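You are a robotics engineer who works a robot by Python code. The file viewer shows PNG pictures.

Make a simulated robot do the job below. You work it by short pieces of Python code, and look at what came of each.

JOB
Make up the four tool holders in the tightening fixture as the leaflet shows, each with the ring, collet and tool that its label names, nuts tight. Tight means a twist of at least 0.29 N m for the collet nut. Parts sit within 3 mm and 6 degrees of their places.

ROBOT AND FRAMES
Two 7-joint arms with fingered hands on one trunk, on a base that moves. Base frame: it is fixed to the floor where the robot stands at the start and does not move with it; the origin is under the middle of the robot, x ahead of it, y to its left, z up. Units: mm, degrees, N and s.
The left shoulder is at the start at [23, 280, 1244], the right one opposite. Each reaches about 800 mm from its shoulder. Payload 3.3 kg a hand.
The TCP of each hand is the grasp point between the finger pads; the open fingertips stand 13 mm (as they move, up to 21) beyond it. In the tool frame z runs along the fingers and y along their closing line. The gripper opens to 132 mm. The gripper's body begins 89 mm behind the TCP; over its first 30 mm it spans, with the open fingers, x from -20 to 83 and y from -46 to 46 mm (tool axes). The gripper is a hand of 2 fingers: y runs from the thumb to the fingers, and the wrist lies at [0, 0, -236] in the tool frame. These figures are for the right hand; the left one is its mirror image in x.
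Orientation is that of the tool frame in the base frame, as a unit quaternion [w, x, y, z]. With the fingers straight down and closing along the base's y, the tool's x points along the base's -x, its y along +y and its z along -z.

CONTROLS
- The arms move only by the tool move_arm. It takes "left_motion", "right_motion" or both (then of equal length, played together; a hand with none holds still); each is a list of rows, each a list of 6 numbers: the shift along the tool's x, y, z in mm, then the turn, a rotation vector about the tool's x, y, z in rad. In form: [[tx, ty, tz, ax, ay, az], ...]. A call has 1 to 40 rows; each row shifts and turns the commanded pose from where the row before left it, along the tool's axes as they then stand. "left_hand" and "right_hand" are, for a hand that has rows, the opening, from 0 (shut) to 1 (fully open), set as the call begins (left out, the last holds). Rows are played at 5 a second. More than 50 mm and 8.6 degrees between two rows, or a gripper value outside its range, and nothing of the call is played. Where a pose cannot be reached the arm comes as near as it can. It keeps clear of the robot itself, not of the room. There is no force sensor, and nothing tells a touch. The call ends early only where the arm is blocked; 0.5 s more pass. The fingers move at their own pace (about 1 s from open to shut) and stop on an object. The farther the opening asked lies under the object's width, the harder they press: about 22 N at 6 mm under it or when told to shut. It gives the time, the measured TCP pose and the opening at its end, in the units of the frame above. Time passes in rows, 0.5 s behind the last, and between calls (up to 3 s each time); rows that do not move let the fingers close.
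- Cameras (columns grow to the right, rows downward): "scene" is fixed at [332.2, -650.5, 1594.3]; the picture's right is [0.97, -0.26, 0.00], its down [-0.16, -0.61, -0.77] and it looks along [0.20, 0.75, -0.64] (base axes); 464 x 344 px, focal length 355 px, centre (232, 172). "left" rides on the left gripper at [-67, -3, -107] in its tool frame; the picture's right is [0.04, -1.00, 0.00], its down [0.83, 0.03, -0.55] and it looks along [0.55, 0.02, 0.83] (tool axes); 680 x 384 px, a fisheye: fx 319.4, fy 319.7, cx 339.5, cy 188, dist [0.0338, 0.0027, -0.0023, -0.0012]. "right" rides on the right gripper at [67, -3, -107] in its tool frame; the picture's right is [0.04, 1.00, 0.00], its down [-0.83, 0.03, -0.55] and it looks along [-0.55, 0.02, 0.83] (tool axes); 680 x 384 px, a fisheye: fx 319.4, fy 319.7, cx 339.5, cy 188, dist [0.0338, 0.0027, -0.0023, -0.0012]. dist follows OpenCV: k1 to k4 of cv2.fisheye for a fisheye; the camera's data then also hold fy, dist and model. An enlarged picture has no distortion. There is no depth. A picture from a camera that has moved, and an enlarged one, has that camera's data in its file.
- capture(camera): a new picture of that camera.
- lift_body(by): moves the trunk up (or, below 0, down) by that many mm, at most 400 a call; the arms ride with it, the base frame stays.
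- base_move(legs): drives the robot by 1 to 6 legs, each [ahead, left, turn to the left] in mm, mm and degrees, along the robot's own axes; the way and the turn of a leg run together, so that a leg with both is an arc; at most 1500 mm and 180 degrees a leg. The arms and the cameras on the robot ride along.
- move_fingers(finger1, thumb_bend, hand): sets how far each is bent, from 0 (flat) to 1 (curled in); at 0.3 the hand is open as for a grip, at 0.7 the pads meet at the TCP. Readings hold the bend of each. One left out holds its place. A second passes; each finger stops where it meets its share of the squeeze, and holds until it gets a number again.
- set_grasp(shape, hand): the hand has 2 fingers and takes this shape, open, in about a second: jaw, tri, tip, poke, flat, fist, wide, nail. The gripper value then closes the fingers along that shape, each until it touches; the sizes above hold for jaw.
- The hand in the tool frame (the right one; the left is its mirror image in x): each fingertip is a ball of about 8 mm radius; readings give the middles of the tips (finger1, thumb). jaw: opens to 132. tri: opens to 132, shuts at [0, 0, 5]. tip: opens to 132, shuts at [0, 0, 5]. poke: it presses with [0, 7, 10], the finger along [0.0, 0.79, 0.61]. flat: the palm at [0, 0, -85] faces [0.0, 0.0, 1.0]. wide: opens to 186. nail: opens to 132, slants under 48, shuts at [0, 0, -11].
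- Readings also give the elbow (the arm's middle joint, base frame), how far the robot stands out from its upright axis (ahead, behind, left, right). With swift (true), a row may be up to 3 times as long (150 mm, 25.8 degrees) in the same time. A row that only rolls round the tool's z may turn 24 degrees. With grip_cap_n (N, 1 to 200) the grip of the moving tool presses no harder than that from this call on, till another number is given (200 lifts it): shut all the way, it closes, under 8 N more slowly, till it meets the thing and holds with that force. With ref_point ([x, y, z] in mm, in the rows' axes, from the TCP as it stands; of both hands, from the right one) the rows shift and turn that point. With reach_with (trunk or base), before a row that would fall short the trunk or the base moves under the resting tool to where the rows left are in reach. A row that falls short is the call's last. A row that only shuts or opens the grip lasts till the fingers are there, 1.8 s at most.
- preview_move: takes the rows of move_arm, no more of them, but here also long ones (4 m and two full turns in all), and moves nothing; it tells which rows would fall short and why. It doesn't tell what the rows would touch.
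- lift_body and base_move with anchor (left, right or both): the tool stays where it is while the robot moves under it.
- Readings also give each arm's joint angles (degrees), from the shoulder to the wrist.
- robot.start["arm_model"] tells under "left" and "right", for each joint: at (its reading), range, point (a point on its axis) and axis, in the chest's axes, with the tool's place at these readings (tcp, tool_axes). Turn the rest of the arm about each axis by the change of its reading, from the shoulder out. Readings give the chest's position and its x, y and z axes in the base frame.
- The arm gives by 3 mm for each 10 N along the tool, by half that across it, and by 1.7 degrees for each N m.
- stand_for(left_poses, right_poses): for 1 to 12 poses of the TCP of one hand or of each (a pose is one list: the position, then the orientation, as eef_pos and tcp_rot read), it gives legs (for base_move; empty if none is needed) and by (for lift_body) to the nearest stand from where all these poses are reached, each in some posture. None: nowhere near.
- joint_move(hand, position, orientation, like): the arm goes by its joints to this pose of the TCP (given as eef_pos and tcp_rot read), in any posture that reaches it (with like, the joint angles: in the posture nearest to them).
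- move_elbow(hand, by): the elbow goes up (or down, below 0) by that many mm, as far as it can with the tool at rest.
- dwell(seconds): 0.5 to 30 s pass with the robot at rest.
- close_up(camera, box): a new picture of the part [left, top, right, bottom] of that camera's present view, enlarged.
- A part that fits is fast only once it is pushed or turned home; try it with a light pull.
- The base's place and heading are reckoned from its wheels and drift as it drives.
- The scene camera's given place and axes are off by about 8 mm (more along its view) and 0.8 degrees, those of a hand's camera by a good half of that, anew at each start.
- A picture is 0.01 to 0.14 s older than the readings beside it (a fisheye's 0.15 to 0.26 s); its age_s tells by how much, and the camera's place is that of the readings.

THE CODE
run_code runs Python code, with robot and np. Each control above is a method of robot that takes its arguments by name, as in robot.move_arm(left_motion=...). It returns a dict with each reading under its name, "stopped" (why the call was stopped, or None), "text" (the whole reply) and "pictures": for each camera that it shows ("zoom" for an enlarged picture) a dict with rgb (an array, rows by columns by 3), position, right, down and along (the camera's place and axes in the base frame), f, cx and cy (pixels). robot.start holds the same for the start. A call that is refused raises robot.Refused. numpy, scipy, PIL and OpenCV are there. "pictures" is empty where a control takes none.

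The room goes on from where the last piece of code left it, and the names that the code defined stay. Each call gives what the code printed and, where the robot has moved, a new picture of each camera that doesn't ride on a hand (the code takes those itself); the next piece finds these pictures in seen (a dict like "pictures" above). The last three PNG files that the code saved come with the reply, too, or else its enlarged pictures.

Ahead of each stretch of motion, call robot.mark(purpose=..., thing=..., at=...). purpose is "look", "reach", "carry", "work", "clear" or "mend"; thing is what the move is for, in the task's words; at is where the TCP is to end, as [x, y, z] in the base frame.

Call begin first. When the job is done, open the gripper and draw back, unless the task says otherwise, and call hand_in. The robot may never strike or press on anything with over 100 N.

Request:
begin()

```text
The code runs in /workdir/runs/start0.
time_s: 0.0
left_eef_pos: [328.9, 467.3, 1162.2]
left_tcp_rot: [0.0, 0.0, 1.0, -0.001]
left_width: 131.9
left_shape: jaw
left_bend: [0.3, 0.3]
left_fingertips: [[0.6, 73.6, 5.2], [-0.1, -75.8, 5.5]]
left_joint angles: [-10.7, 146.5, 5.5, 99.4, -63.3, 51.4, -148.5]
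left_elbow: [102.6, 439.2, 1476.3]
right_eef_pos: [275.3, -343.7, 1093.5]
right_tcp_rot: [0.0, 0.0, 1.0, 0.0]
right_width: 131.8
right_shape: jaw
right_bend: [0.3, 0.3]
right_fingertips: [[0.0, 74.1, 4.9], [-0.2, -74.3, 4.6]]
right_joint angles: [-18.4, 131.9, 38.4, 133.3, -68.1, 35.5, 71.7]
right_elbow: [110.9, -484.7, 1432.7]
trunk travel left (down, up): [-525.0, 236.0]
robot x, y, heading: [-2.0, 0.3, -0.1]
stands out: [419.0, 280.0, 551.0, 558.0]
chest position: [6.1, 0.4, 1243.4]
chest axes: [[0.9999, 0.0, -0.0171], [0.0, 1.0, -0.0002], [0.0171, 0.0002, 0.9999]]
at 0 s; pictures: scene
```

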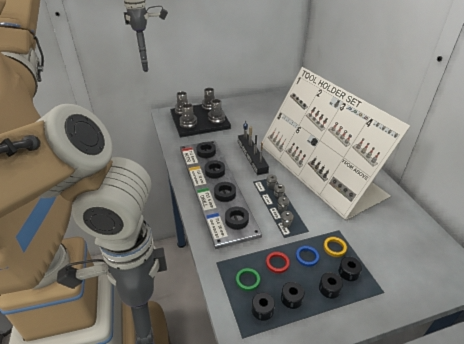

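```python
from PIL import Image
import json
print(robot.start.keys())
print(robot.start['arm_model'])
def save(p,name,scale=1):
    im=Image.fromarray(p['rgb'])
    if scale!=1: im=im.resize((int(im.width*scale),int(im.height*scale)),Image.LANCZOS)
    im.save(name)
r=robot.close_up(camera='scene',box=[260,60,420,220])
print(r['text']); p=r['pictures']['zoom']; print({k:v for k,v in p.items() if k!='rgb'}, p['rgb'].shape)
save(p,'a.png',2)
r=robot.close_up(camera='scene',box=[165,135,305,250]);save(r['pictures']['zoom'],'b.png',2)
```

```text
dict_keys(['stopped', 'text', 'time_s', 'left_eef_pos', 'left_tcp_rot', 'left_width', 'left_shape', 'left_bend', 'left_fingertips', 'left_joint angles', 'left_elbow', 'right_eef_pos', 'right_tcp_rot', 'right_width', 'right_shape', 'right_bend', 'right_fingertips', 'right_joint angles', 'right_elbow', 'trunk travel left (down, up)', 'robot x, y, heading', 'stands out', 'chest position', 'chest axes', 'pictures', 'arm_model'])
{'left': {'at': [-10.65, 146.54, 5.47, 99.38, -63.33, 51.43, -148.47], 'range': [[-66.0, 170.0], [-23.0, 147.0], [-147.0, 147.0], [2.0, 144.0], [-84.0, 84.0], [-115.0, 115.0], [-172.0, 172.0]], 'point': [[16.9, 213.9, 0.9], [16.9, 280.0, 1.0], [30.2, 328.2, 72.6], [89.2, 438.3, 236.2], [286.2, 420.0, 206.6], [315.9, 467.2, 163.1], [317.0, 467.2, 108.1]], 'axis': [[0.0, -1.0, -0.0002], [0.9832, 0.0, -0.1824], [-0.1522, -0.5513, -0.8203], [-0.0064, 0.8305, -0.5569], [-0.3113, -0.5309, -0.7882], [-0.852, 0.5232, -0.016], [-0.019, -0.0005, 0.9998]], 'slides': [False, False, False, False, False, False, False], 'tcp': [320.4, 467.3, -73.2], 'tool_axes': [[-0.9998, 0.0003, -0.019], [0.0003, 1.0, 0.0005], [0.019, 0.0005, -0.9998]]}, 'right': {'at': [-18.35, 131.91, 38.38, 133.29, -68.07, 35.45, 71.67], 'range': [[-66.0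, 170.0], [-23.0, 147.0], [-147.0, 147.0], [2.0, 144.0], [-84.0, 84.0], [-115.0, 115.0], [-172.0, 172.0]], 'point': [[16.9, -214.4, 0.9], [16.9, -280.4, 0.9], [35.1, -345.5, 56.3], [102.8, -485.4, 191.1], [224.2, -331.9, 149.7], [264.3, -344.8, 92.8], [265.3, -344.8, 37.8]], 'axis': [[0.0, -1.0, -0.0002], [-0.9499, -0.0001, 0.3125], [0.2088, -0.7443, 0.6344], [-0.4074, 0.5235, 0.7483], [0.7616, -0.2574, 0.5947], [0.3154, 0.9489, 0.0068], [0.0194, 0.0008, -0.9998]], 'slides': [False, False, False, False, False, False, False], 'tcp': [268.9, -344.6, -143.5], 'tool_axes': [[-0.9998, 0.0011, -0.0194], [0.0011, 1.0, 0.0008], [0.0194, 0.0008, -0.9998]]}}
2.15 times; it has an f, cx and cy of its own
{'position': array([ 332.2, -650.5, 1594.3]), 'right': array([ 0.9666, -0.2564,  0.    ]), 'down': array([-0.1628, -0.614 , -0.7723]), 'along': array([ 0.198 ,  0.7465, -0.6352]), 'f': 763.1, 'cx': -0.2, 'cy': 240.8, 'age_s': 0.036} (344, 464, 3)
at 0 s; pictures: a.png, b.png
```

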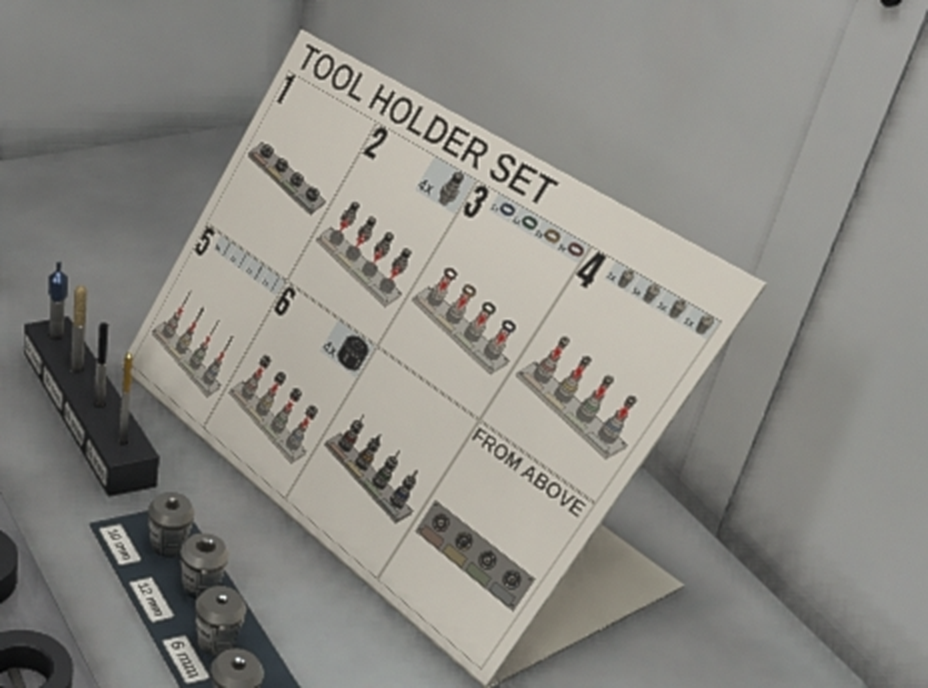

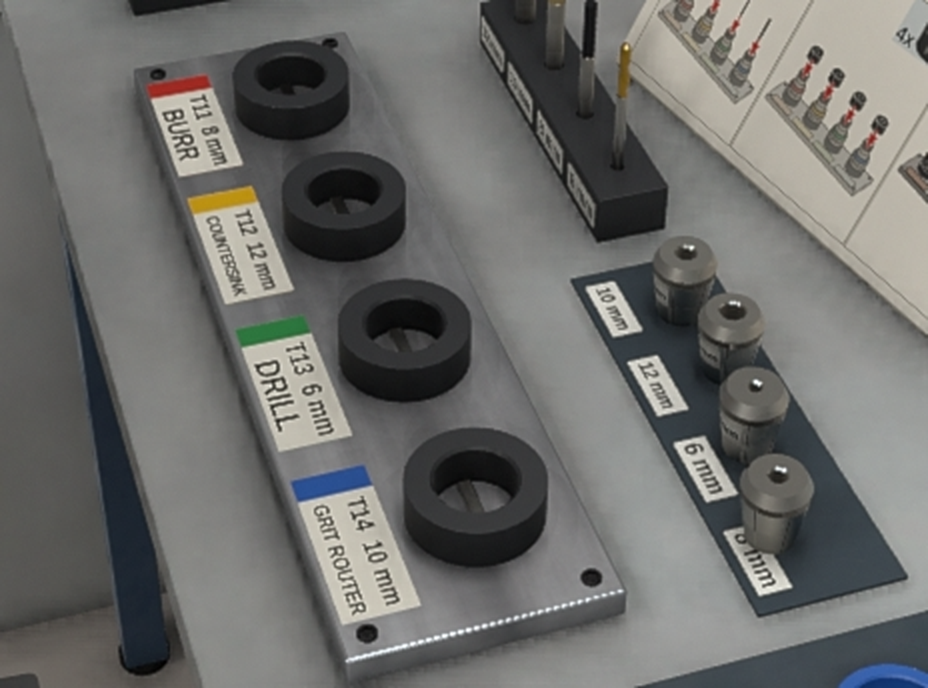

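```python
def zoom(box,name,cam='scene',scale=2):
    r=robot.close_up(camera=cam,box=box); p=r['pictures']['zoom']; save(p,name,scale); return p
zoom([280,75,357,133],'a.png');
zoom([320,95,397,153],'b.png');
zoom([262,110,339,168],'c.png');
```

```text
at 0 s; pictures: a.png, b.png, c.png
```

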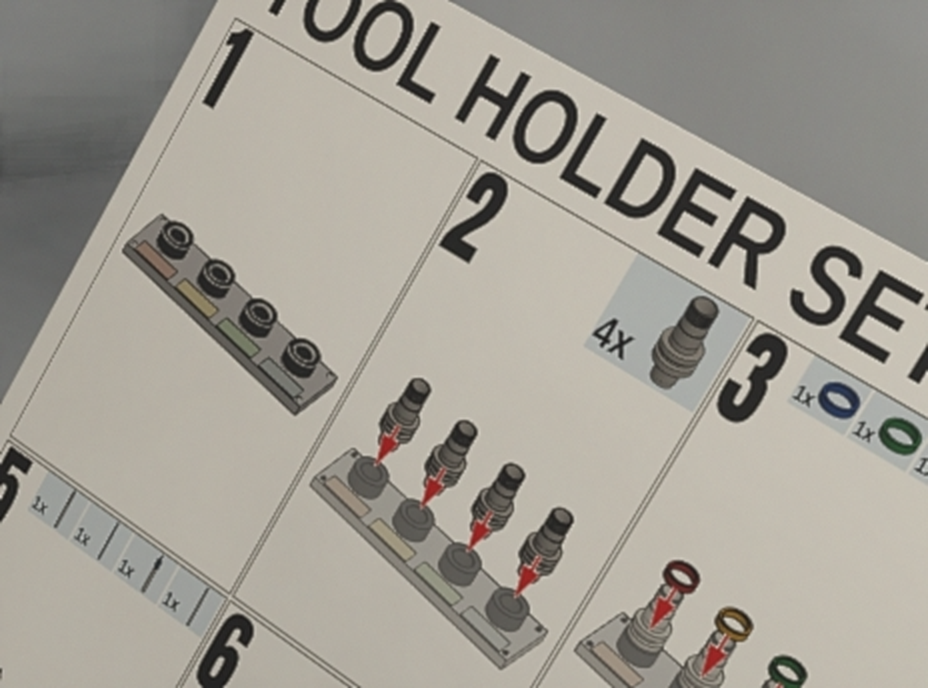

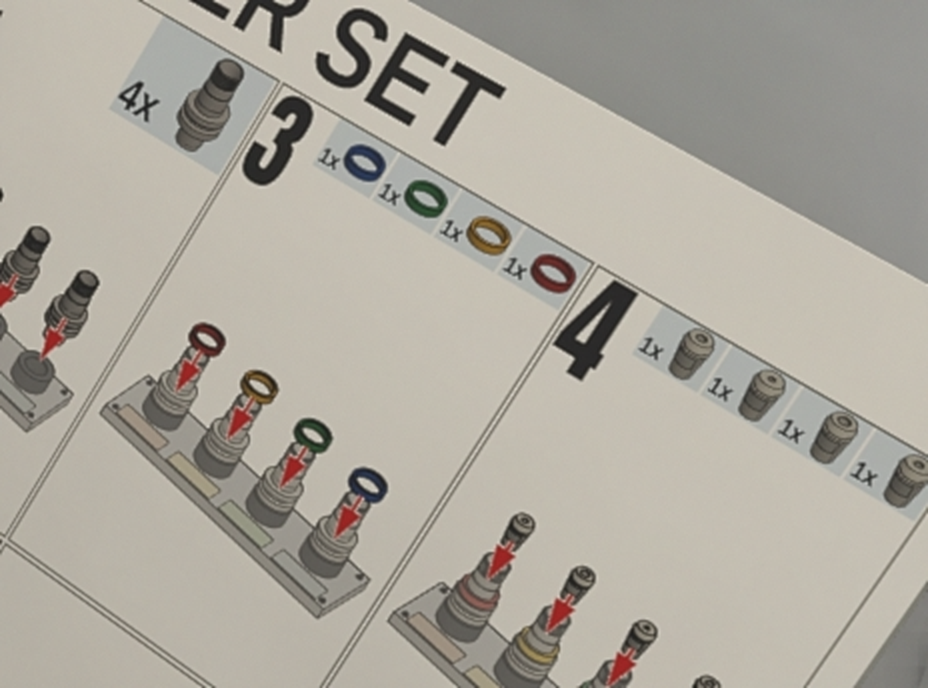

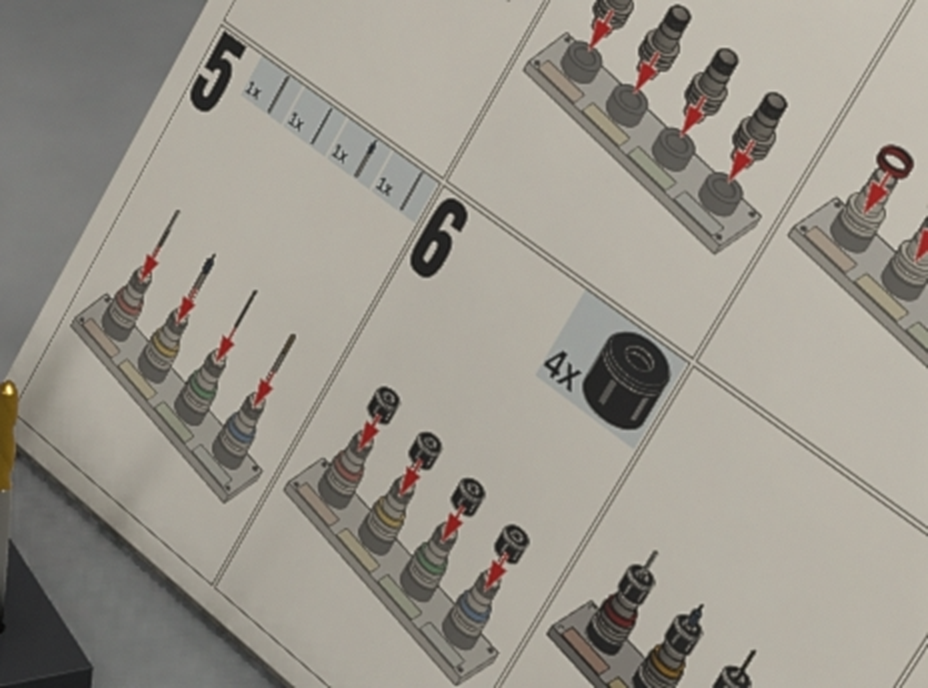

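```python
zoom([300,150,377,208],'a.png');
zoom([162,80,239,138],'b.png');
zoom([218,115,295,178],'c.png');
```

```text
at 0 s; pictures: a.png, b.png, c.png
```

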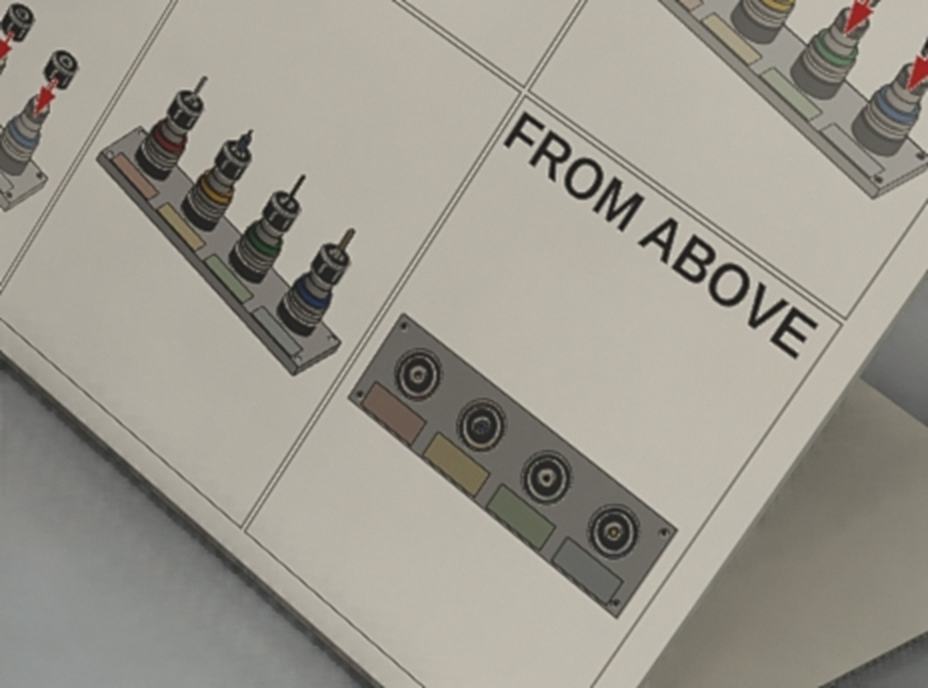

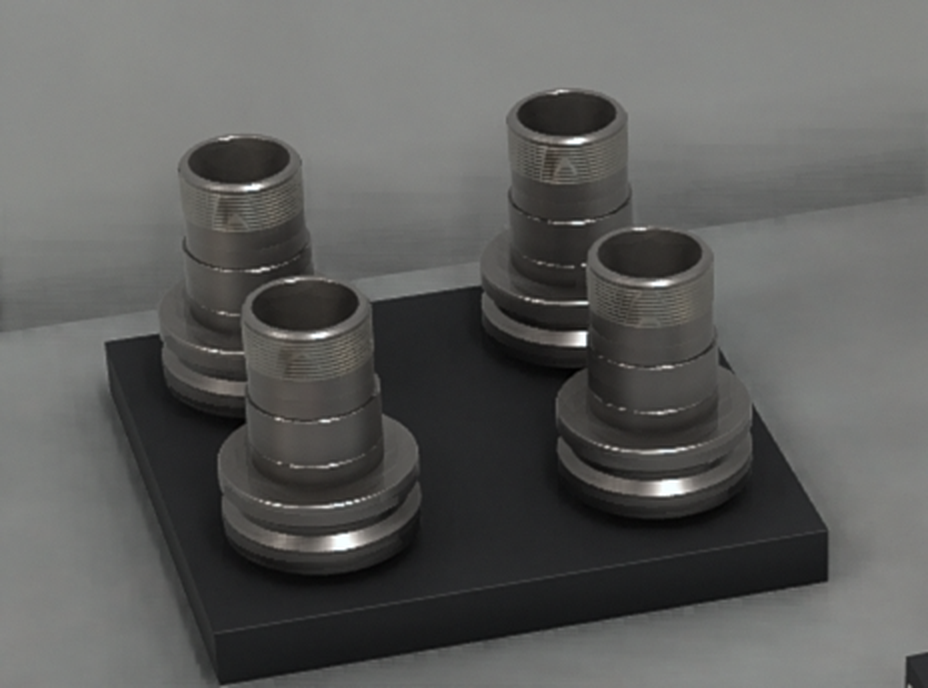

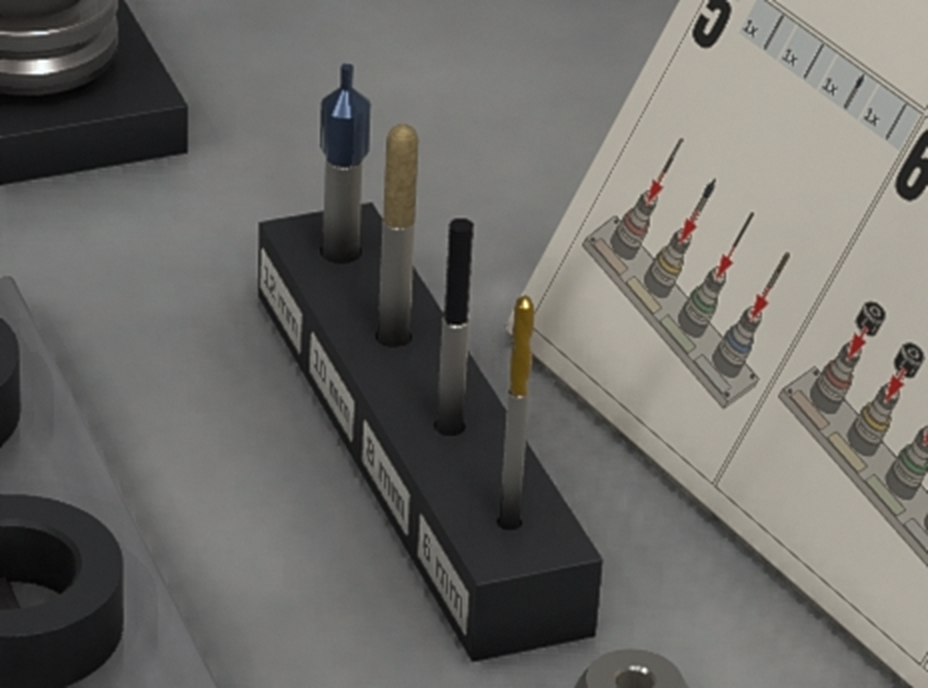

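```python
zoom([245,170,322,238],'a.png');
zoom([215,225,385,340],'b.png');
r=robot.capture(camera='left');pl=r['pictures']['left']
r=robot.capture(camera='right');pr=r['pictures']['right']
print({k:v for k,v in pl.items() if k!='rgb'})
Image.fromarray(np.vstack([pl['rgb'],pr['rgb']])).resize((1020,1152)).save('c.png')
```

```text
{'position': array([ 394.7,  464.4, 1268.8]), 'right': array([-0.041 , -0.9992, -0.0012]), 'down': array([-0.8324,  0.0335,  0.5532]), 'along': array([-0.5527,  0.0237, -0.833 ]), 'f': 319.4, 'cx': 339.5, 'cy': 188.0, 'fy': 319.7, 'dist': array([ 0.0338,  0.0027, -0.0023, -0.0012]), 'model': 'fisheye', 'age_s': 0.233}
at 0 s; pictures: a.png, b.png, c.png
```

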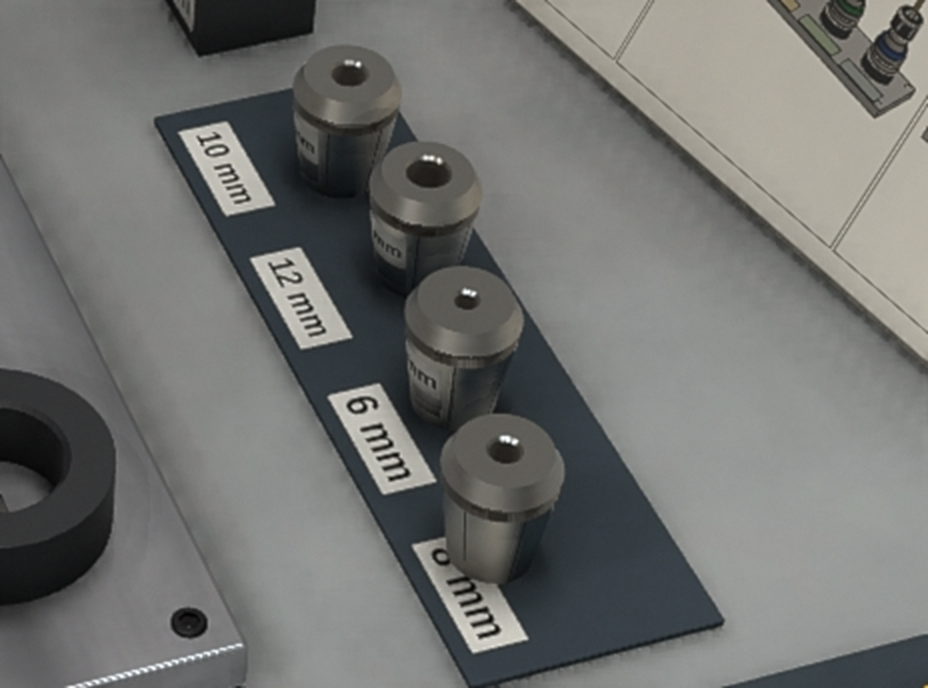

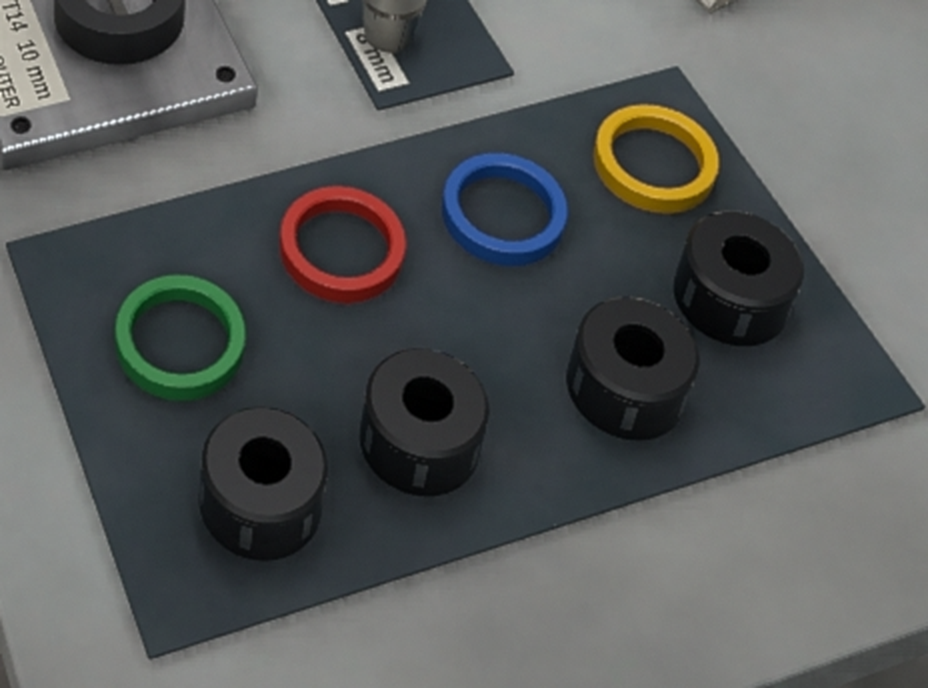

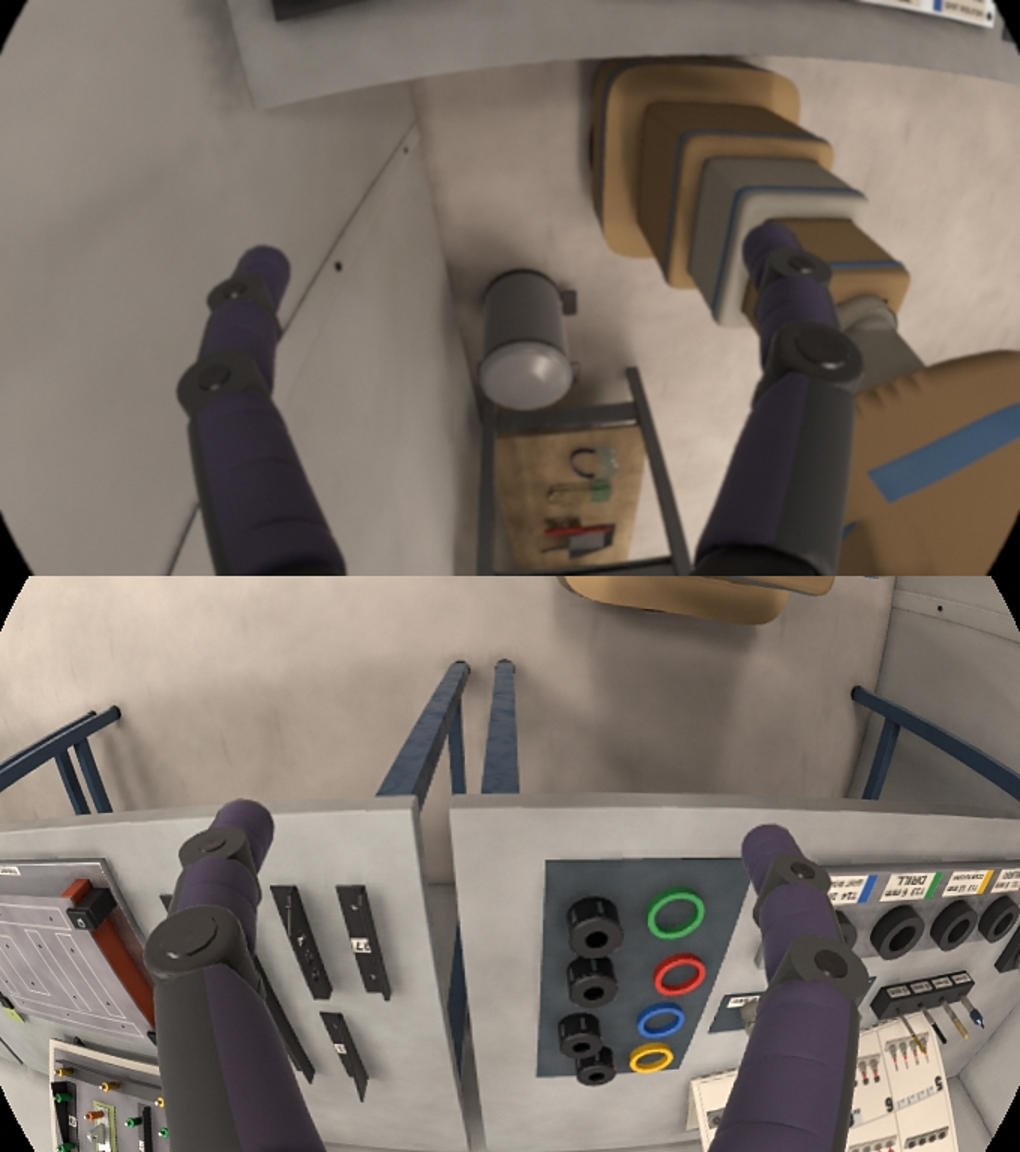

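```python
import cv2
from scipy.spatial.transform import Rotation as Rot
from scipy.optimize import least_squares
def ray(p,u,v):
    if p.get('model')=='fisheye':
        x=(u-p['cx'])/p['f']; y=(v-p['cy'])/p['fy']; td=np.hypot(x,y); th=td; k=p['dist']
        for _ in range(20):
            th=td/(1+k[0]*th**2+k[1]*th**4+k[2]*th**6+k[3]*th**8)
        s=np.sin(th)/td if td>1e-9 else 1
        d=x*s*p['right']+y*s*p['down']+np.cos(th)*p['along']
    else:
        d=(u-p['cx'])/p['f']*p['right']+(v-p['cy'])/p.get('fy',p['f'])*p['down']+p['along']
    return d/np.linalg.norm(d)
def proj(p,X):
    X=np.atleast_2d(np.array(X,float)); d=X-p['position']
    x=d@p['right'];y=d@p['down'];z=d@p['along']
    if p.get('model')=='fisheye':
        r=np.hypot(x,y); th=np.arctan2(r,z);k=p['dist']
        td=th*(1+k[0]*th**2+k[1]*th**4+k[2]*th**6+k[3]*th**8)
        return np.c_[p['cx']+p['f']*td*x/r,p['cy']+p['fy']*td*y/r]
    return np.c_[p['cx']+p['f']*x/z,p['cy']+p.get('fy',p['f'])*y/z]
def onz(p,u,v,z):
    d=ray(p,u,v); return p['position']+d*(z-p['position'][2])/d[2]
def tri(obs):
    A=np.zeros((3,3));b=np.zeros(3)
    for p,u,v in obs:
        d=ray(p,u,v);M=np.eye(3)-np.outer(d,d);A+=M;b+=M@p['position']
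    X=np.linalg.solve(A,b)
    e=[np.linalg.norm(np.cross(X-p['position'],ray(p,u,v))) for p,u,v in obs]
    return X,e
Z={}
Z['r_parts']=zoom([340,180,510,350],'a.png','right',1.5)
Z['r_fix']=zoom([530,180,680,330],'b.png','right',1.5)
Z['s_parts']=zoom([215,225,385,340],'c.png','scene',2)
print({k:v for k,v in Z['r_parts'].items() if k!='rgb'},Z['r_parts']['rgb'].shape)
```

```text
{'position': array([ 208.9, -347.5, 1199.9]), 'right': array([-0.0406,  0.9992,  0.0012]), 'down': array([0.8319, 0.0331, 0.5538]), 'along': array([ 0.5534,  0.0234, -0.8327]), 'f': 1065.8, 'cx': -2.1, 'cy': 30.6, 'age_s': 0.191} (680, 680, 3)
at 0 s; pictures: a.png, b.png, c.png
```

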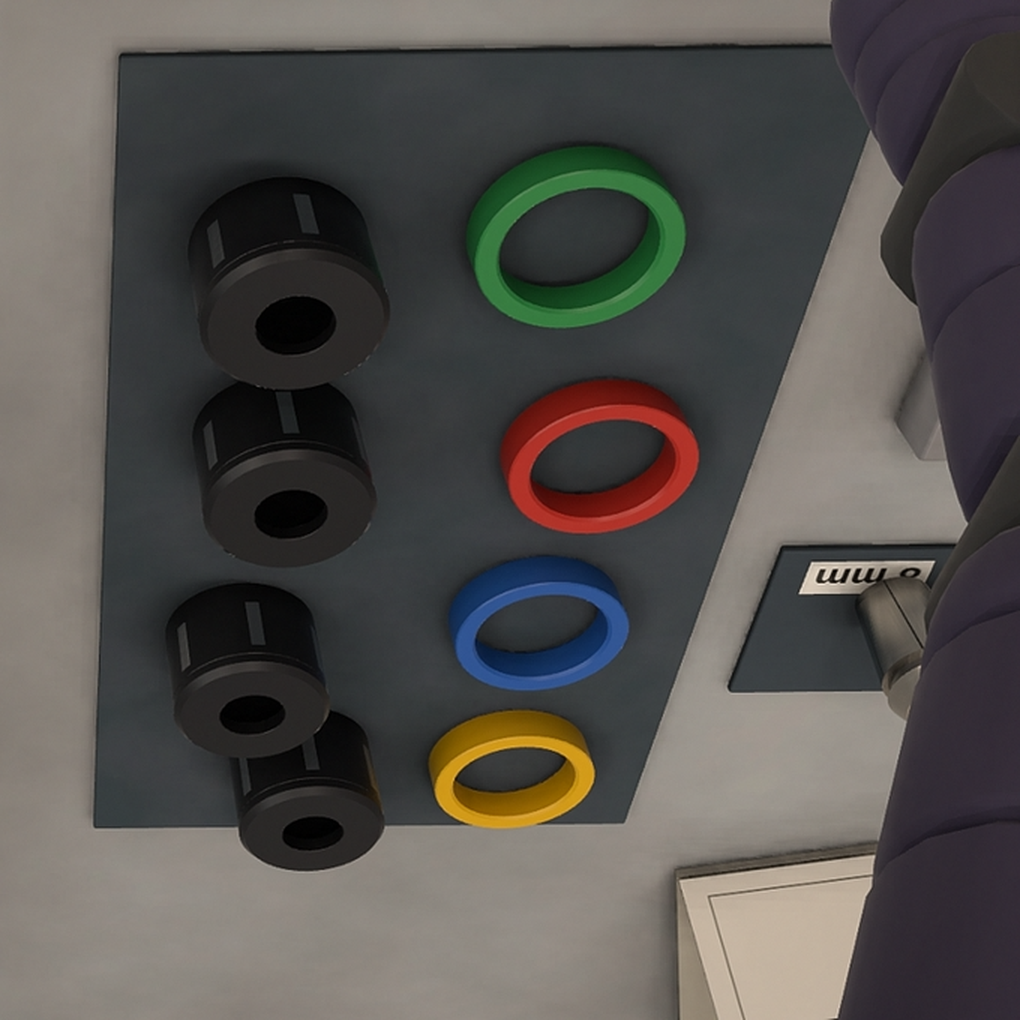

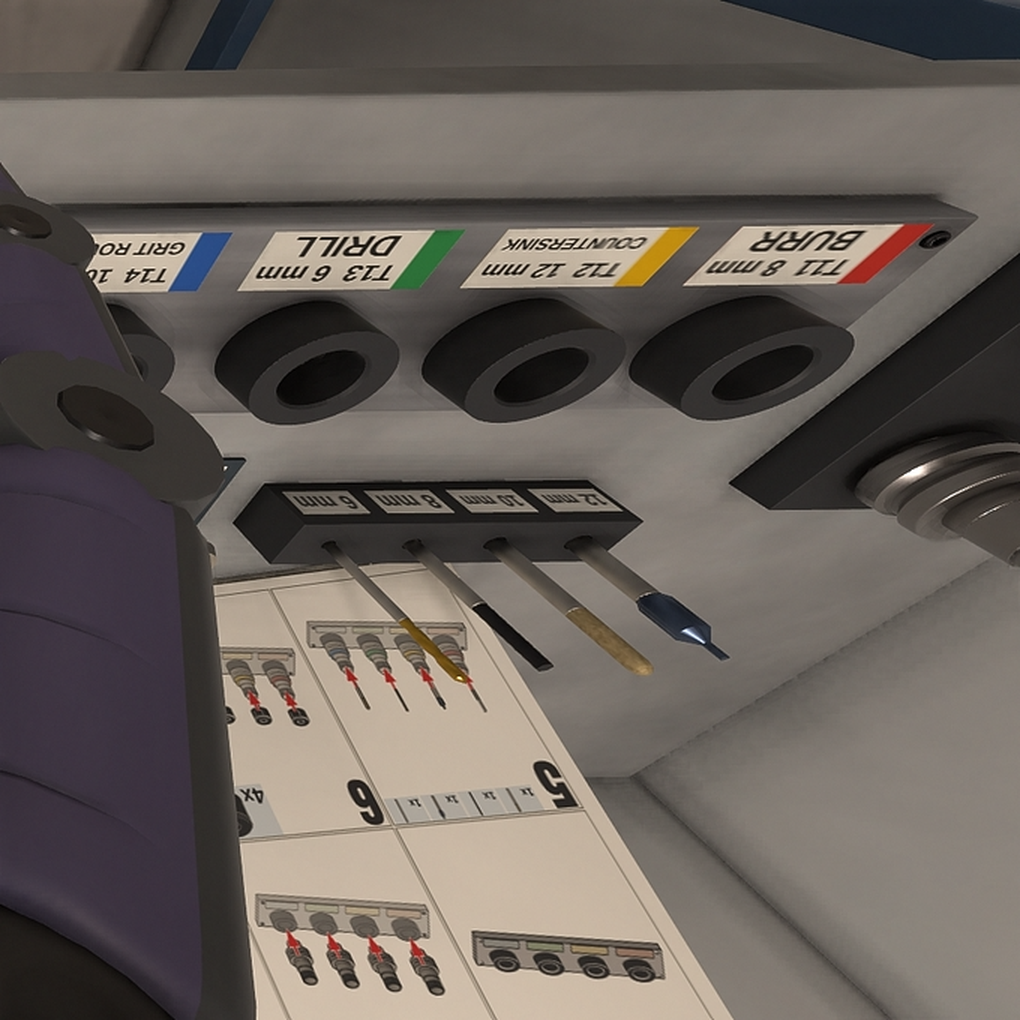

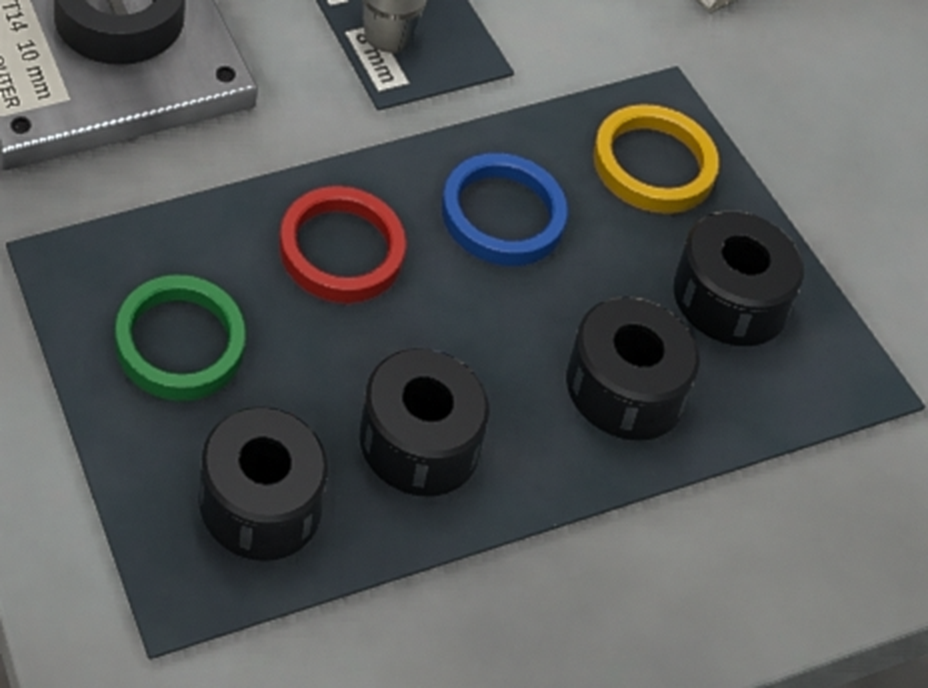

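```python
Z['s_fix']=robot.close_up(camera='scene',box=[165,135,305,250])['pictures']['zoom']
Z['s_hold']=robot.close_up(camera='scene',box=[162,80,239,138])['pictures']['zoom']
Z['s_tools']=robot.close_up(camera='scene',box=[218,115,295,178])['pictures']['zoom']
Z['s_col']=robot.close_up(camera='scene',box=[245,170,322,238])['pictures']['zoom']
def O(k,u,v,s=None):
    if s is None: s=2 if k[0]=='s' else 1.5
    return (Z[k],u/s,v/s)
np.set_printoptions(precision=1,suppress=True,linewidth=150)
pts={
'mat1':[O('r_parts',120,55),O('s_parts',149,657)],
'mat2':[O('r_parts',94,827),O('s_parts',923,406)],
'mat3':[O('r_parts',624,822),O('s_parts',678,67)],
'nut1':[O('r_parts',296,325),O('s_parts',265,459)],
'nut2':[O('r_parts',290,513),O('s_parts',427,398)],
'nut3':[O('r_parts',252,714),O('s_parts',639,344)],
'nut4':[O('r_parts',312,833),O('s_parts',745,255)],
'green':[O('r_parts',579,248),O('s_parts',180,331)],
'red':[O('r_parts',603,468),O('s_parts',343,238)],
'blue':[O('r_parts',542,634),O('s_parts',506,203)],
'yellow':[O('r_parts',514,778),O('s_parts',657,152)],
'S3':[O('r_fix',321,378),O('s_fix',404,320)],
'S2':[O('r_fix',541,376),O('s_fix',343,190)],
'S1':[O('r_fix',765,373),O('s_fix',290,76)],
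't12':[O('r_fix',722,657),O('s_tools',347,66)],
't10':[O('r_fix',648,671),O('s_tools',402,126)],
't8':[O('r_fix',544,666),O('s_tools',461,223)],
't6':[O('r_fix',468,682),O('s_tools',526,297)],
'h12':[O('r_fix',580,543),O('s_tools',341,252)],
'h10':[O('r_fix',497,544),O('s_tools',393,337)],
'h8':[O('r_fix',413,546),O('s_tools',450,426)],
'h6':[O('r_fix',329,546),O('s_tools',510,521)],
'screw':[O('r_fix',935,239),O('s_fix',157,73)],
'cmat':[O('r_parts',729,691),O('s_col',723,622)],
}
for k,o in pts.items():
    X,e=tri(o);print(k,X,np.round(e,1))
```

```text
mat1 [ 447.1 -306.4  840.5] [3. 3.]
mat2 [ 796.2 -290.2  851.6] [5.3 5.3]
mat3 [786.6 -87.9 850.5] [6.3 6.3]
nut1 [ 509.1 -256.5  877. ] [4. 4.]
nut2 [ 582.1 -248.5  879.5] [4.4 4.4]
nut3 [ 678.  -248.1  881.4] [4.9 4.9]
nut4 [ 743.3 -219.4  883.2] [5.5 5.5]
green [ 497.9 -175.2  854.2] [4.7 4.7]
red [ 583.9 -148.2  857. ] [5.3 5.3]
blue [ 664.3 -149.3  857.9] [5.6 5.6]
yellow [ 745.9 -141.1  859.1] [5.6 5.6]
S3 [511.9 119.3 885.7] [4.7 4.7]
S2 [503.8 225.  888.9] [5.2 5.2]
S1 [496.2 332.5 890.8] [5.7 5.7]
t12 [647.9 368.9 951.5] [5.7 5.7]
t10 [651.  321.2 958.1] [6.1 6.1]
t8 [654.1 270.  954.7] [5.8 5.8]
t6 [656.5 219.6 962.4] [7. 7.]
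h12 [646.8 367.1 882.7] [6.4 6.4]
h10 [649.3 316.7 882.8] [6.4 6.4]
h8 [652.5 266.2 883.1] [6.3 6.3]
h6 [656.4 217.7 881.6] [6.1 6.1]
screw [426.4 383.  869.4] [4.5 4.5]
cmat [704.1 -71.1 850.3] [5.8 5.8]
at 0 s; pictures: 018_zoom.png, 019_zoom.png, 020_zoom.png
```

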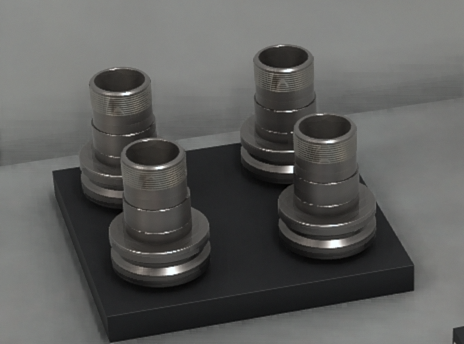

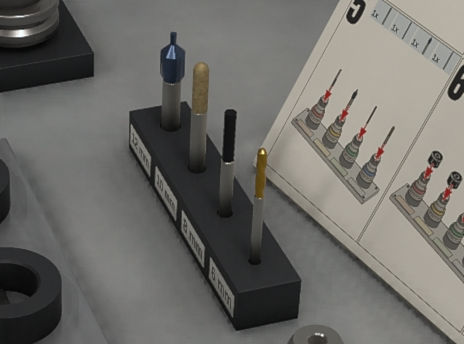

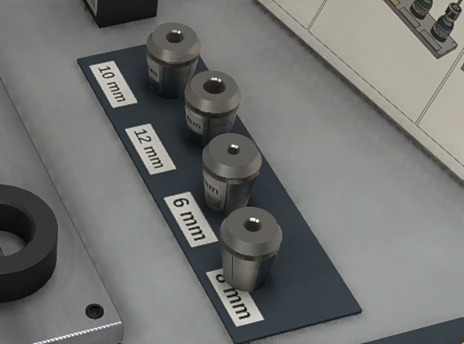

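```python
import time
Z['s_s34']=zoom([188,178,265,236],'a.png')
Z['s_rob']=zoom([0,100,240,344],'b.png')
p=zoom([320,92,346,112],'c.png')
```

```text
at 0 s; pictures: a.png, b.png, c.png
```

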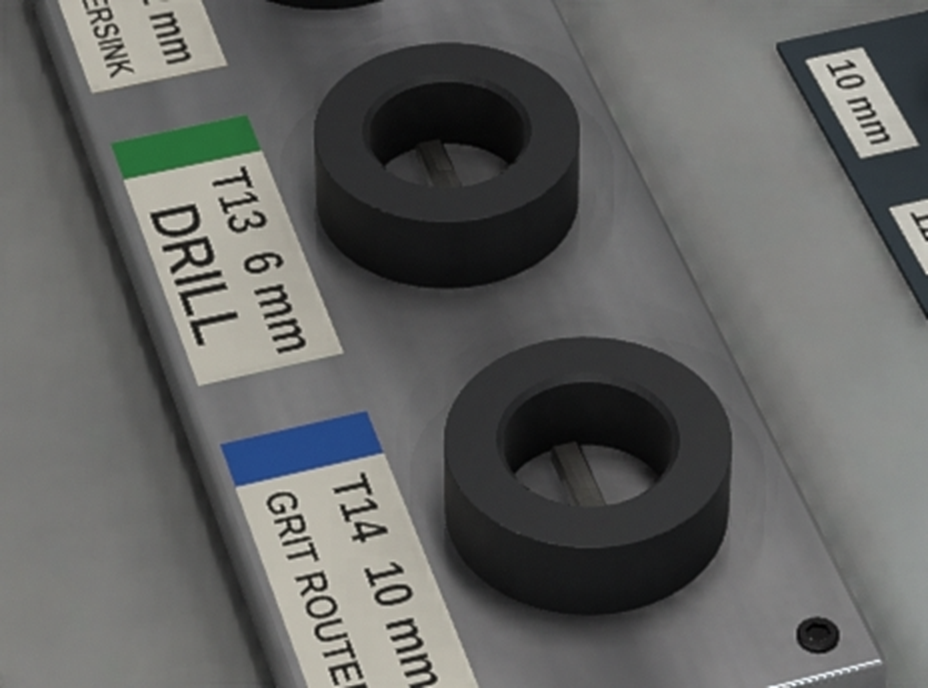

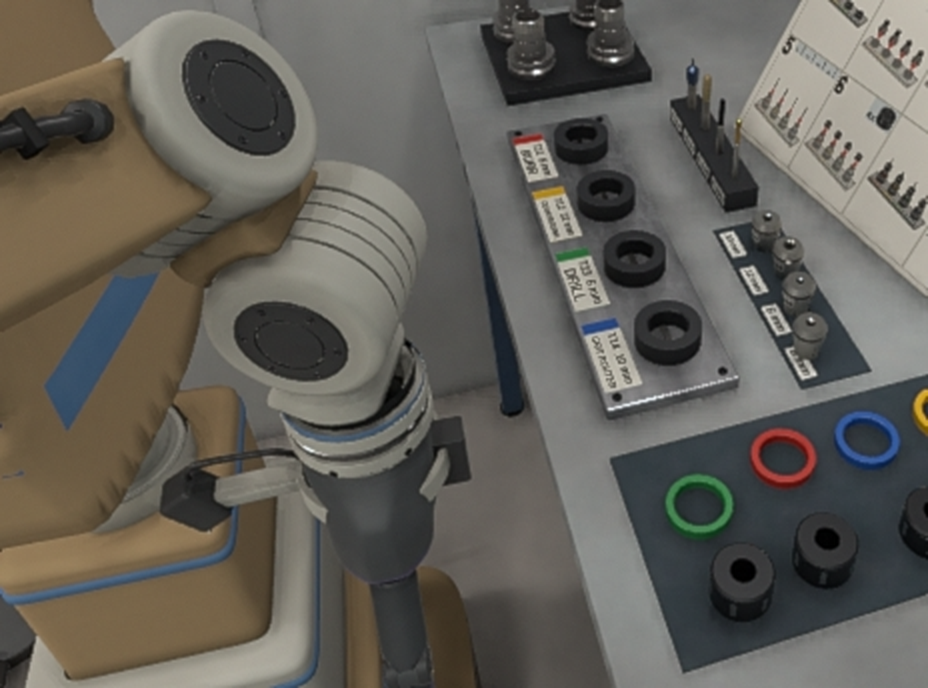

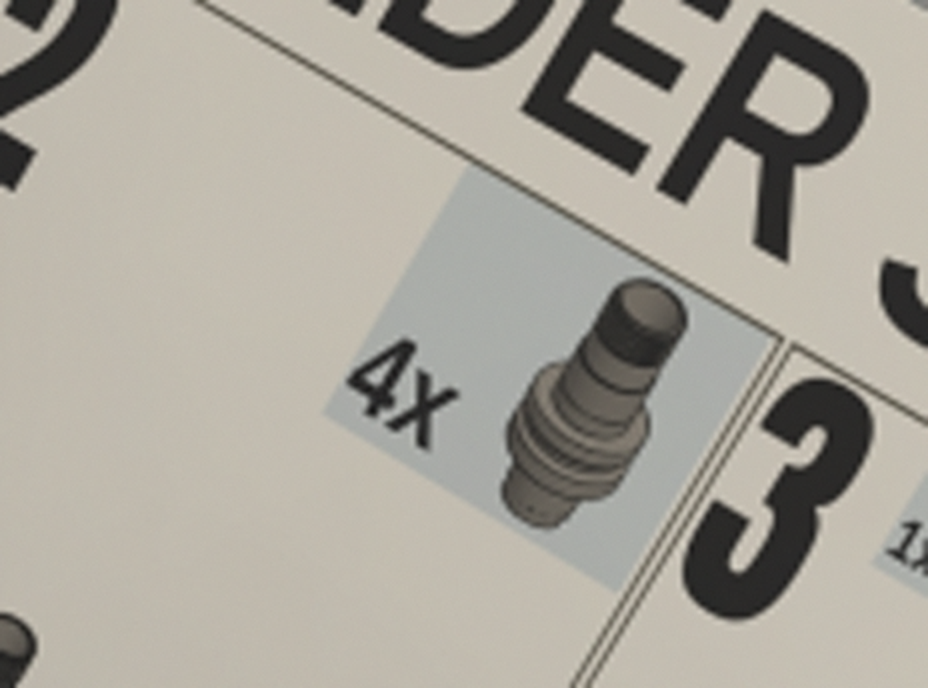

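```python
AM=robot.start['arm_model']
def fk_chest(h,q):
    m=AM[h];R=np.eye(3);t=np.zeros(3);P=[]
    for i in range(7):
        a=np.array(m['axis'][i]);a=a/np.linalg.norm(a);p=np.array(m['point'][i])
        P.append(R@p+t)
        Ri=Rot.from_rotvec(a*np.radians(q[i]-m['at'][i])).as_matrix()
        t=t+R@(p-Ri@p);R=R@Ri
    return R@np.array(m['tcp'])+t, R@np.array(m['tool_axes']).T, np.array(P)
def Rdown(yaw=0,tilt=0):
    # yaw about base z (deg) from the default (tool x = -x); tilt: fingers lean toward tool -x (deg)
    R0=np.array([[-1,0,0],[0,1,0],[0,0,-1.]])
    return Rot.from_euler('z',yaw,degrees=True).as_matrix()@R0@Rot.from_euler('y',-tilt,degrees=True).as_matrix()
def ik(h,p,R,q0,margin=3):
    lo=np.array(AM[h]['range'])[:,0]+margin;hi=np.array(AM[h]['range'])[:,1]-margin
    q0=np.clip(q0,lo+.01,hi-.01)
    def f(q):
        a,B,_=fk_chest(h,q)
        return np.r_[a-p,Rot.from_matrix(B@R.T).as_rotvec()*300,(q-q0)*0.003]
    s=least_squares(f,q0,bounds=(lo,hi),max_nfev=60)
    return s.x,np.linalg.norm(s.fun[:6])
t0=time.time()
for dz in (-330,):
  for dx in (200,300,400,500,560):
    row=[]
    for dy in (-400,-300,-200,-100,0,100,200,300):
        best=None
        for q0 in ([0,60,0,90,0,60,0],AM['left']['at']):
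            q,e=ik('left',np.array([dx,280+dy,dz]),Rdown(180),np.array(q0,float))
            if best is None or e<best[1]: best=(q,e)
            if e<1: break
        row.append(round(best[1]))
    print(dz,dx,row,best[0])
print(time.time()-t0)
def quat(R):
    q=Rot.from_matrix(R).as_quat();return [q[3],q[0],q[1],q[2]]
def pose(p,R): return [float(x) for x in p]+[float(x) for x in quat(R)]
for k,(u,v) in dict(A=(240,162),B=(566,117),C=(307,305),D=(651,255)).items(): print(k,onz(*O('s_hold',u,v),955))
for k,(u,v) in dict(c10=(349,72),c12=(428,170),c6=(467,297),c8=(504,447)).items(): print(k,onz(*O('s_col',u,v),892))
print(onz(*O('s_rob',430,27),847),onz(*O('s_rob',620,680),847))
```

```text
-330 200 [66, 0, 0, 10, 30, 10, 0, 0] [ -8.9 118.4 -36.7 109.7 -38.4  13.1  18.4]
-330 300 [71, 205, 0, 65, 2, 0, 0, 0] [-40.5 122.5  -4.5  91.5 -39.8  23.   23.5]
-330 400 [70, 7, 0, 89, 34, 0, 0, 0] [-63.  139.6  -2.2  66.8 -20.7  42.3  37.7]
-330 500 [106, 50, 3, 0, 86, 57, 48, 61] [-63.  144.   -1.5  63.  -16.1  42.   44.2]
-330 560 [131, 79, 43, 164, 123, 97, 90, 102] [-63.  144.    2.7  61.1 -18.1  39.8  43.5]
5.187992095947266
A [465.3 612.9 955. ]
B [574.9 617.2 955. ]
C [471. 513. 955.]
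D [581. 517. 955.]
c10 [663.5 119.5 892. ]
c12 [670.8  71.6 892. ]
c6 [662.2  18.5 892. ]
c8 [650.7 -38.5 892. ]
[347.3 714.1 847. ] [ 397.3 -305.9  847. ]
at 0 s; pictures: none, as the robot has not moved
```

```python
def fkj(h,q):
    m=AM[h];R=np.eye(3);t=np.zeros(3);P=[];A=[]
    for i in range(7):
        a=m['_a'][i];p=m['_p'][i]
        P.append(R@p+t);A.append(R@a)
        th=np.radians(q[i]-m['at'][i]);K=m['_K'][i]
        Ri=np.eye(3)+np.sin(th)*K+(1-np.cos(th))*(K@K)
        t=t+R@(p-Ri@p);R=R@Ri
    x=R@np.array(m['tcp'])+t;P=np.array(P);A=np.array(A)
    J=np.vstack([np.cross(A,x-P).T,A.T*300])*np.pi/180
    return x,R@np.array(m['tool_axes']).T,J,P
for h in AM:
    m=AM[h];m['_a']=[np.array(a)/np.linalg.norm(a) for a in m['axis']];m['_p']=[np.array(p) for p in m['point']]
    m['_K']=[np.array([[0,-a[2],a[1]],[a[2],0,-a[0]],[-a[1],a[0],0]]) for a in m['_a']]
def ik(h,p,R,q0,margin=3,it=60):
    lo=np.array(AM[h]['range'])[:,0]+margin;hi=np.array(AM[h]['range'])[:,1]-margin
    q=np.clip(np.array(q0,float),lo,hi)
    for _ in range(it):
        x,B,J,P=fkj(h,q)
        e=np.r_[p-x,cv2.Rodrigues(R@B.T)[0].ravel()*300]
        if np.linalg.norm(e)<0.3: break
        w=np.ones(7)
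        for k in range(3):
            Jw=J*w; dq=Jw.T@np.linalg.solve(Jw@Jw.T+0.05*np.eye(6),e)
            bad=((q<=lo+1e-6)&(dq<0))|((q>=hi-1e-6)&(dq>0))
            if not bad.any():break
            w[bad]=0
        mx=np.abs(dq).max()
        if mx>12:dq*=12/mx
        q=np.clip(q+dq,lo,hi)
    return q,np.linalg.norm(e)
rng=np.random.default_rng(0)
seeds=[AM['left']['at'][:6]+[30],[60,20,0,60,0,-90,0],[60,20,0,60,0,90,0],[30,80,-60,90,-60,40,0],[30,80,60,90,60,-40,0],[-30,100,-30,90,-40,20,20]]
t0=time.time()
for dz in (-450,-330,-220):
  for dx in (200,300,400,500,560):
    row=[]
    for dy in (-400,-300,-200,-100,0,100,200,300):
        best=None
        for si,q0 in enumerate(seeds):
            q,e=ik('left',np.array([dx,280+dy,dz]),Rdown(180),np.array(q0,float),it=35)
            if best is None or e<best[1]: best=(q,e,si)
            if e<1: break
        row.append('%3d/%d'%(round(best[1]),best[2]))
    print(dz,dx,row,best[0])
print(time.time()-t0)
L=[pose([465,613,950],Rdown(180)),pose([575,617,950],Rdown(180)),pose([581,517,1000],Rdown(180)),pose([496,332,970],Rdown(180)),pose([504,225,970],Rdown(180)),pose([512,119,970],Rdown(180)),pose([520,14,970],Rdown(180))]
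print(robot.stand_for(left_poses=L))
```

```text
-450 200 [' 28/1', '  0/1', '  0/3', '  0/1', '  0/1', '  0/1', '  0/0', '  0/0'] [-20.9  86.1 -12.4  92.7 -56.9  -5.1   0.8]
-450 300 [' 56/1', '  0/1', '  0/1', '  1/1', '  0/3', '  1/1', '  0/1', '  0/1'] [  24.2   17.7   61.4   72.9  -54.2 -106.5  -99. ]
-450 400 [' 79/3', ' 17/5', '  0/1', '  0/1', '  0/1', '  0/1', '  0/1', '  0/1'] [ 39.1  32.7  28.9  37.2 -44.9 -85.1 -87.7]
-450 500 ['140/1', ' 56/3', '  2/1', '  0/1', '  0/1', '  0/1', '  2/1', ' 40/1'] [  56.    28.1   17.    17.    -0.4  -75.1 -121.4]
-450 560 ['153/3', ' 98/1', ' 47/1', ' 25/1', ' 18/1', ' 26/1', ' 47/1', ' 81/1'] [  56.3   25.9   16.4   20.3   -0.5  -74.7 -117. ]
-330 200 [' 60/3', '  0/3', '  0/3', ' 12/3', ' 30/0', ' 10/0', '  0/0', '  0/0'] [  3.6 111.1 -37.8 108.5 -52.   10.2  14.1]
-330 300 [' 53/3', '  0/3', '  0/3', '  0/3', '  0/3', '  0/0', '  0/0', '  0/0'] [-40.6 120.3  -1.2  91.  -43.8  21.9  21.5]
-330 400 [' 80/3', '  7/3', '  0/3', '  0/3', '  0/3', '  0/0', '  0/0', '  0/0'] [-63.  139.1  -1.1  66.8 -22.3  42.1  36.6]
-330 500 ['125/3', ' 60/3', '  0/1', '  0/3', '  0/3', '  0/3', '  0/1', ' 12/1'] [  75.8   31.4    7.4    5.    -0.1  -82.2 -121.8]
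-330 560 ['137/3', ' 74/1', ' 20/1', '  0/1', '  0/1', '  0/1', ' 20/1', ' 55/1'] [  76.7   29.4    6.5    5.    -0.1  -79.6 -118.5]
-220 200 [' 55/3', '  0/3', '  0/3', ' 25/3', ' 46/3', ' 26/0', '  0/0', '  0/0'] [ 13.4 123.1 -31.8 110.8 -63.7  24.5  13.4]
-220 300 [' 50/3', '  0/3', '  0/3', '  0/3', '  0/0', '  0/0', '  0/0', '  0/0'] [-21.3 128.1  -7.7  92.7 -54.5  33.5  18.5]
-220 400 [' 69/3', '  7/3', '  0/3', '  0/3', '  0/3', '  0/0', '  0/0', '  0/0'] [-48.5 139.9   3.   65.4 -46.3  49.8  21.1]
-220 500 ['108/3', ' 48/3', '  0/1', '  0/3', '  0/3', '  0/3', '  0/1', '  5/1'] [  85.2   31.8    2.5   11.6    0.   -97.  -121.9]
-220 560 ['132/3', ' 76/3', ' 14/1', '  0/1', '  0/1', '  0/1', ' 14/1', ' 49/1'] [  88.5   29.9    0.9    5.2   -0.3  -90.4 -118.4]
6.51196026802063
{'stopped': None, 'text': 'legs: [[150.0, 75.0, 0.0], [0.0, 0.0, -15.0]]\nby: 0.0', 'legs': [[150.0, 75.0, 0.0], [0.0, 0.0, -15.0]], 'by': 0.0, 'pictures': {}}
at 0 s; pictures: scene
```

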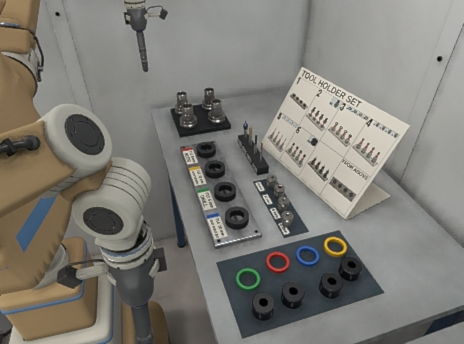

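```python
for u,v in [(415,115),(428,200),(445,290),(470,345)]: print('wall',onz(pl,u/1.5,v/1.5,0))
print('table corner',onz(pl,255/1.5,107/1.5,847), onz(pl,600/1.5,57/1.5,847))
for u,v in [(505,662),(460,665),(855,692),(890,650),(885,700)]: print('leg',onz(pr,u/1.5,(v-576)/1.5,0))
for u,v in [(452,808),(415,808),(470,1140),(1000,830)]: print('tab',onz(pr,u/1.5,(v-576)/1.5,847))
for u,v in [(780,620),(560,580),(650,612)]: print('base',onz(pr,u/1.5,(v-576)/1.5,0),onz(pr,u/1.5,(v-576)/1.5,200))
print('leg',onz(*O('s_rob',512,412),0))
p=zoom([100,0,400,200],'a.png','left',1.5)
r=robot.capture(camera='scene');save(r['pictures']['scene'],'b.png',2.5)
```

```text
wall [100.9 731.6   0. ]
wall [-152.6  724.3    0. ]
wall [-469.8  709.4   -0. ]
wall [-706.7  649.1    0. ]
table corner [323.2 709.  847. ] [342.6 389.3 847. ]
leg [ 428.2 -347.7    0. ]
leg [ 438.8 -458.7    0. ]
leg [386.3 669.6   0. ]
leg [235.9 764.9   0. ]
leg [388.1 798.7   0. ]
tab [ 395.4 -387.3  847. ]
tab [ 396.3 -418.6  847. ]
tab [1041.9 -382.5  847. ]
tab [376.9 275.5 847. ]
base [235.8 360.1   0. ] [231.3 242.2 200. ]
base [ 218.5 -226.4    0. ] [ 216.9 -246.6  200. ]
base [274.3  -0.3   0. ] [263.4 -58.2 200. ]
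leg [385.6 660.    0. ]
at 0 s; pictures: a.png, b.png
```

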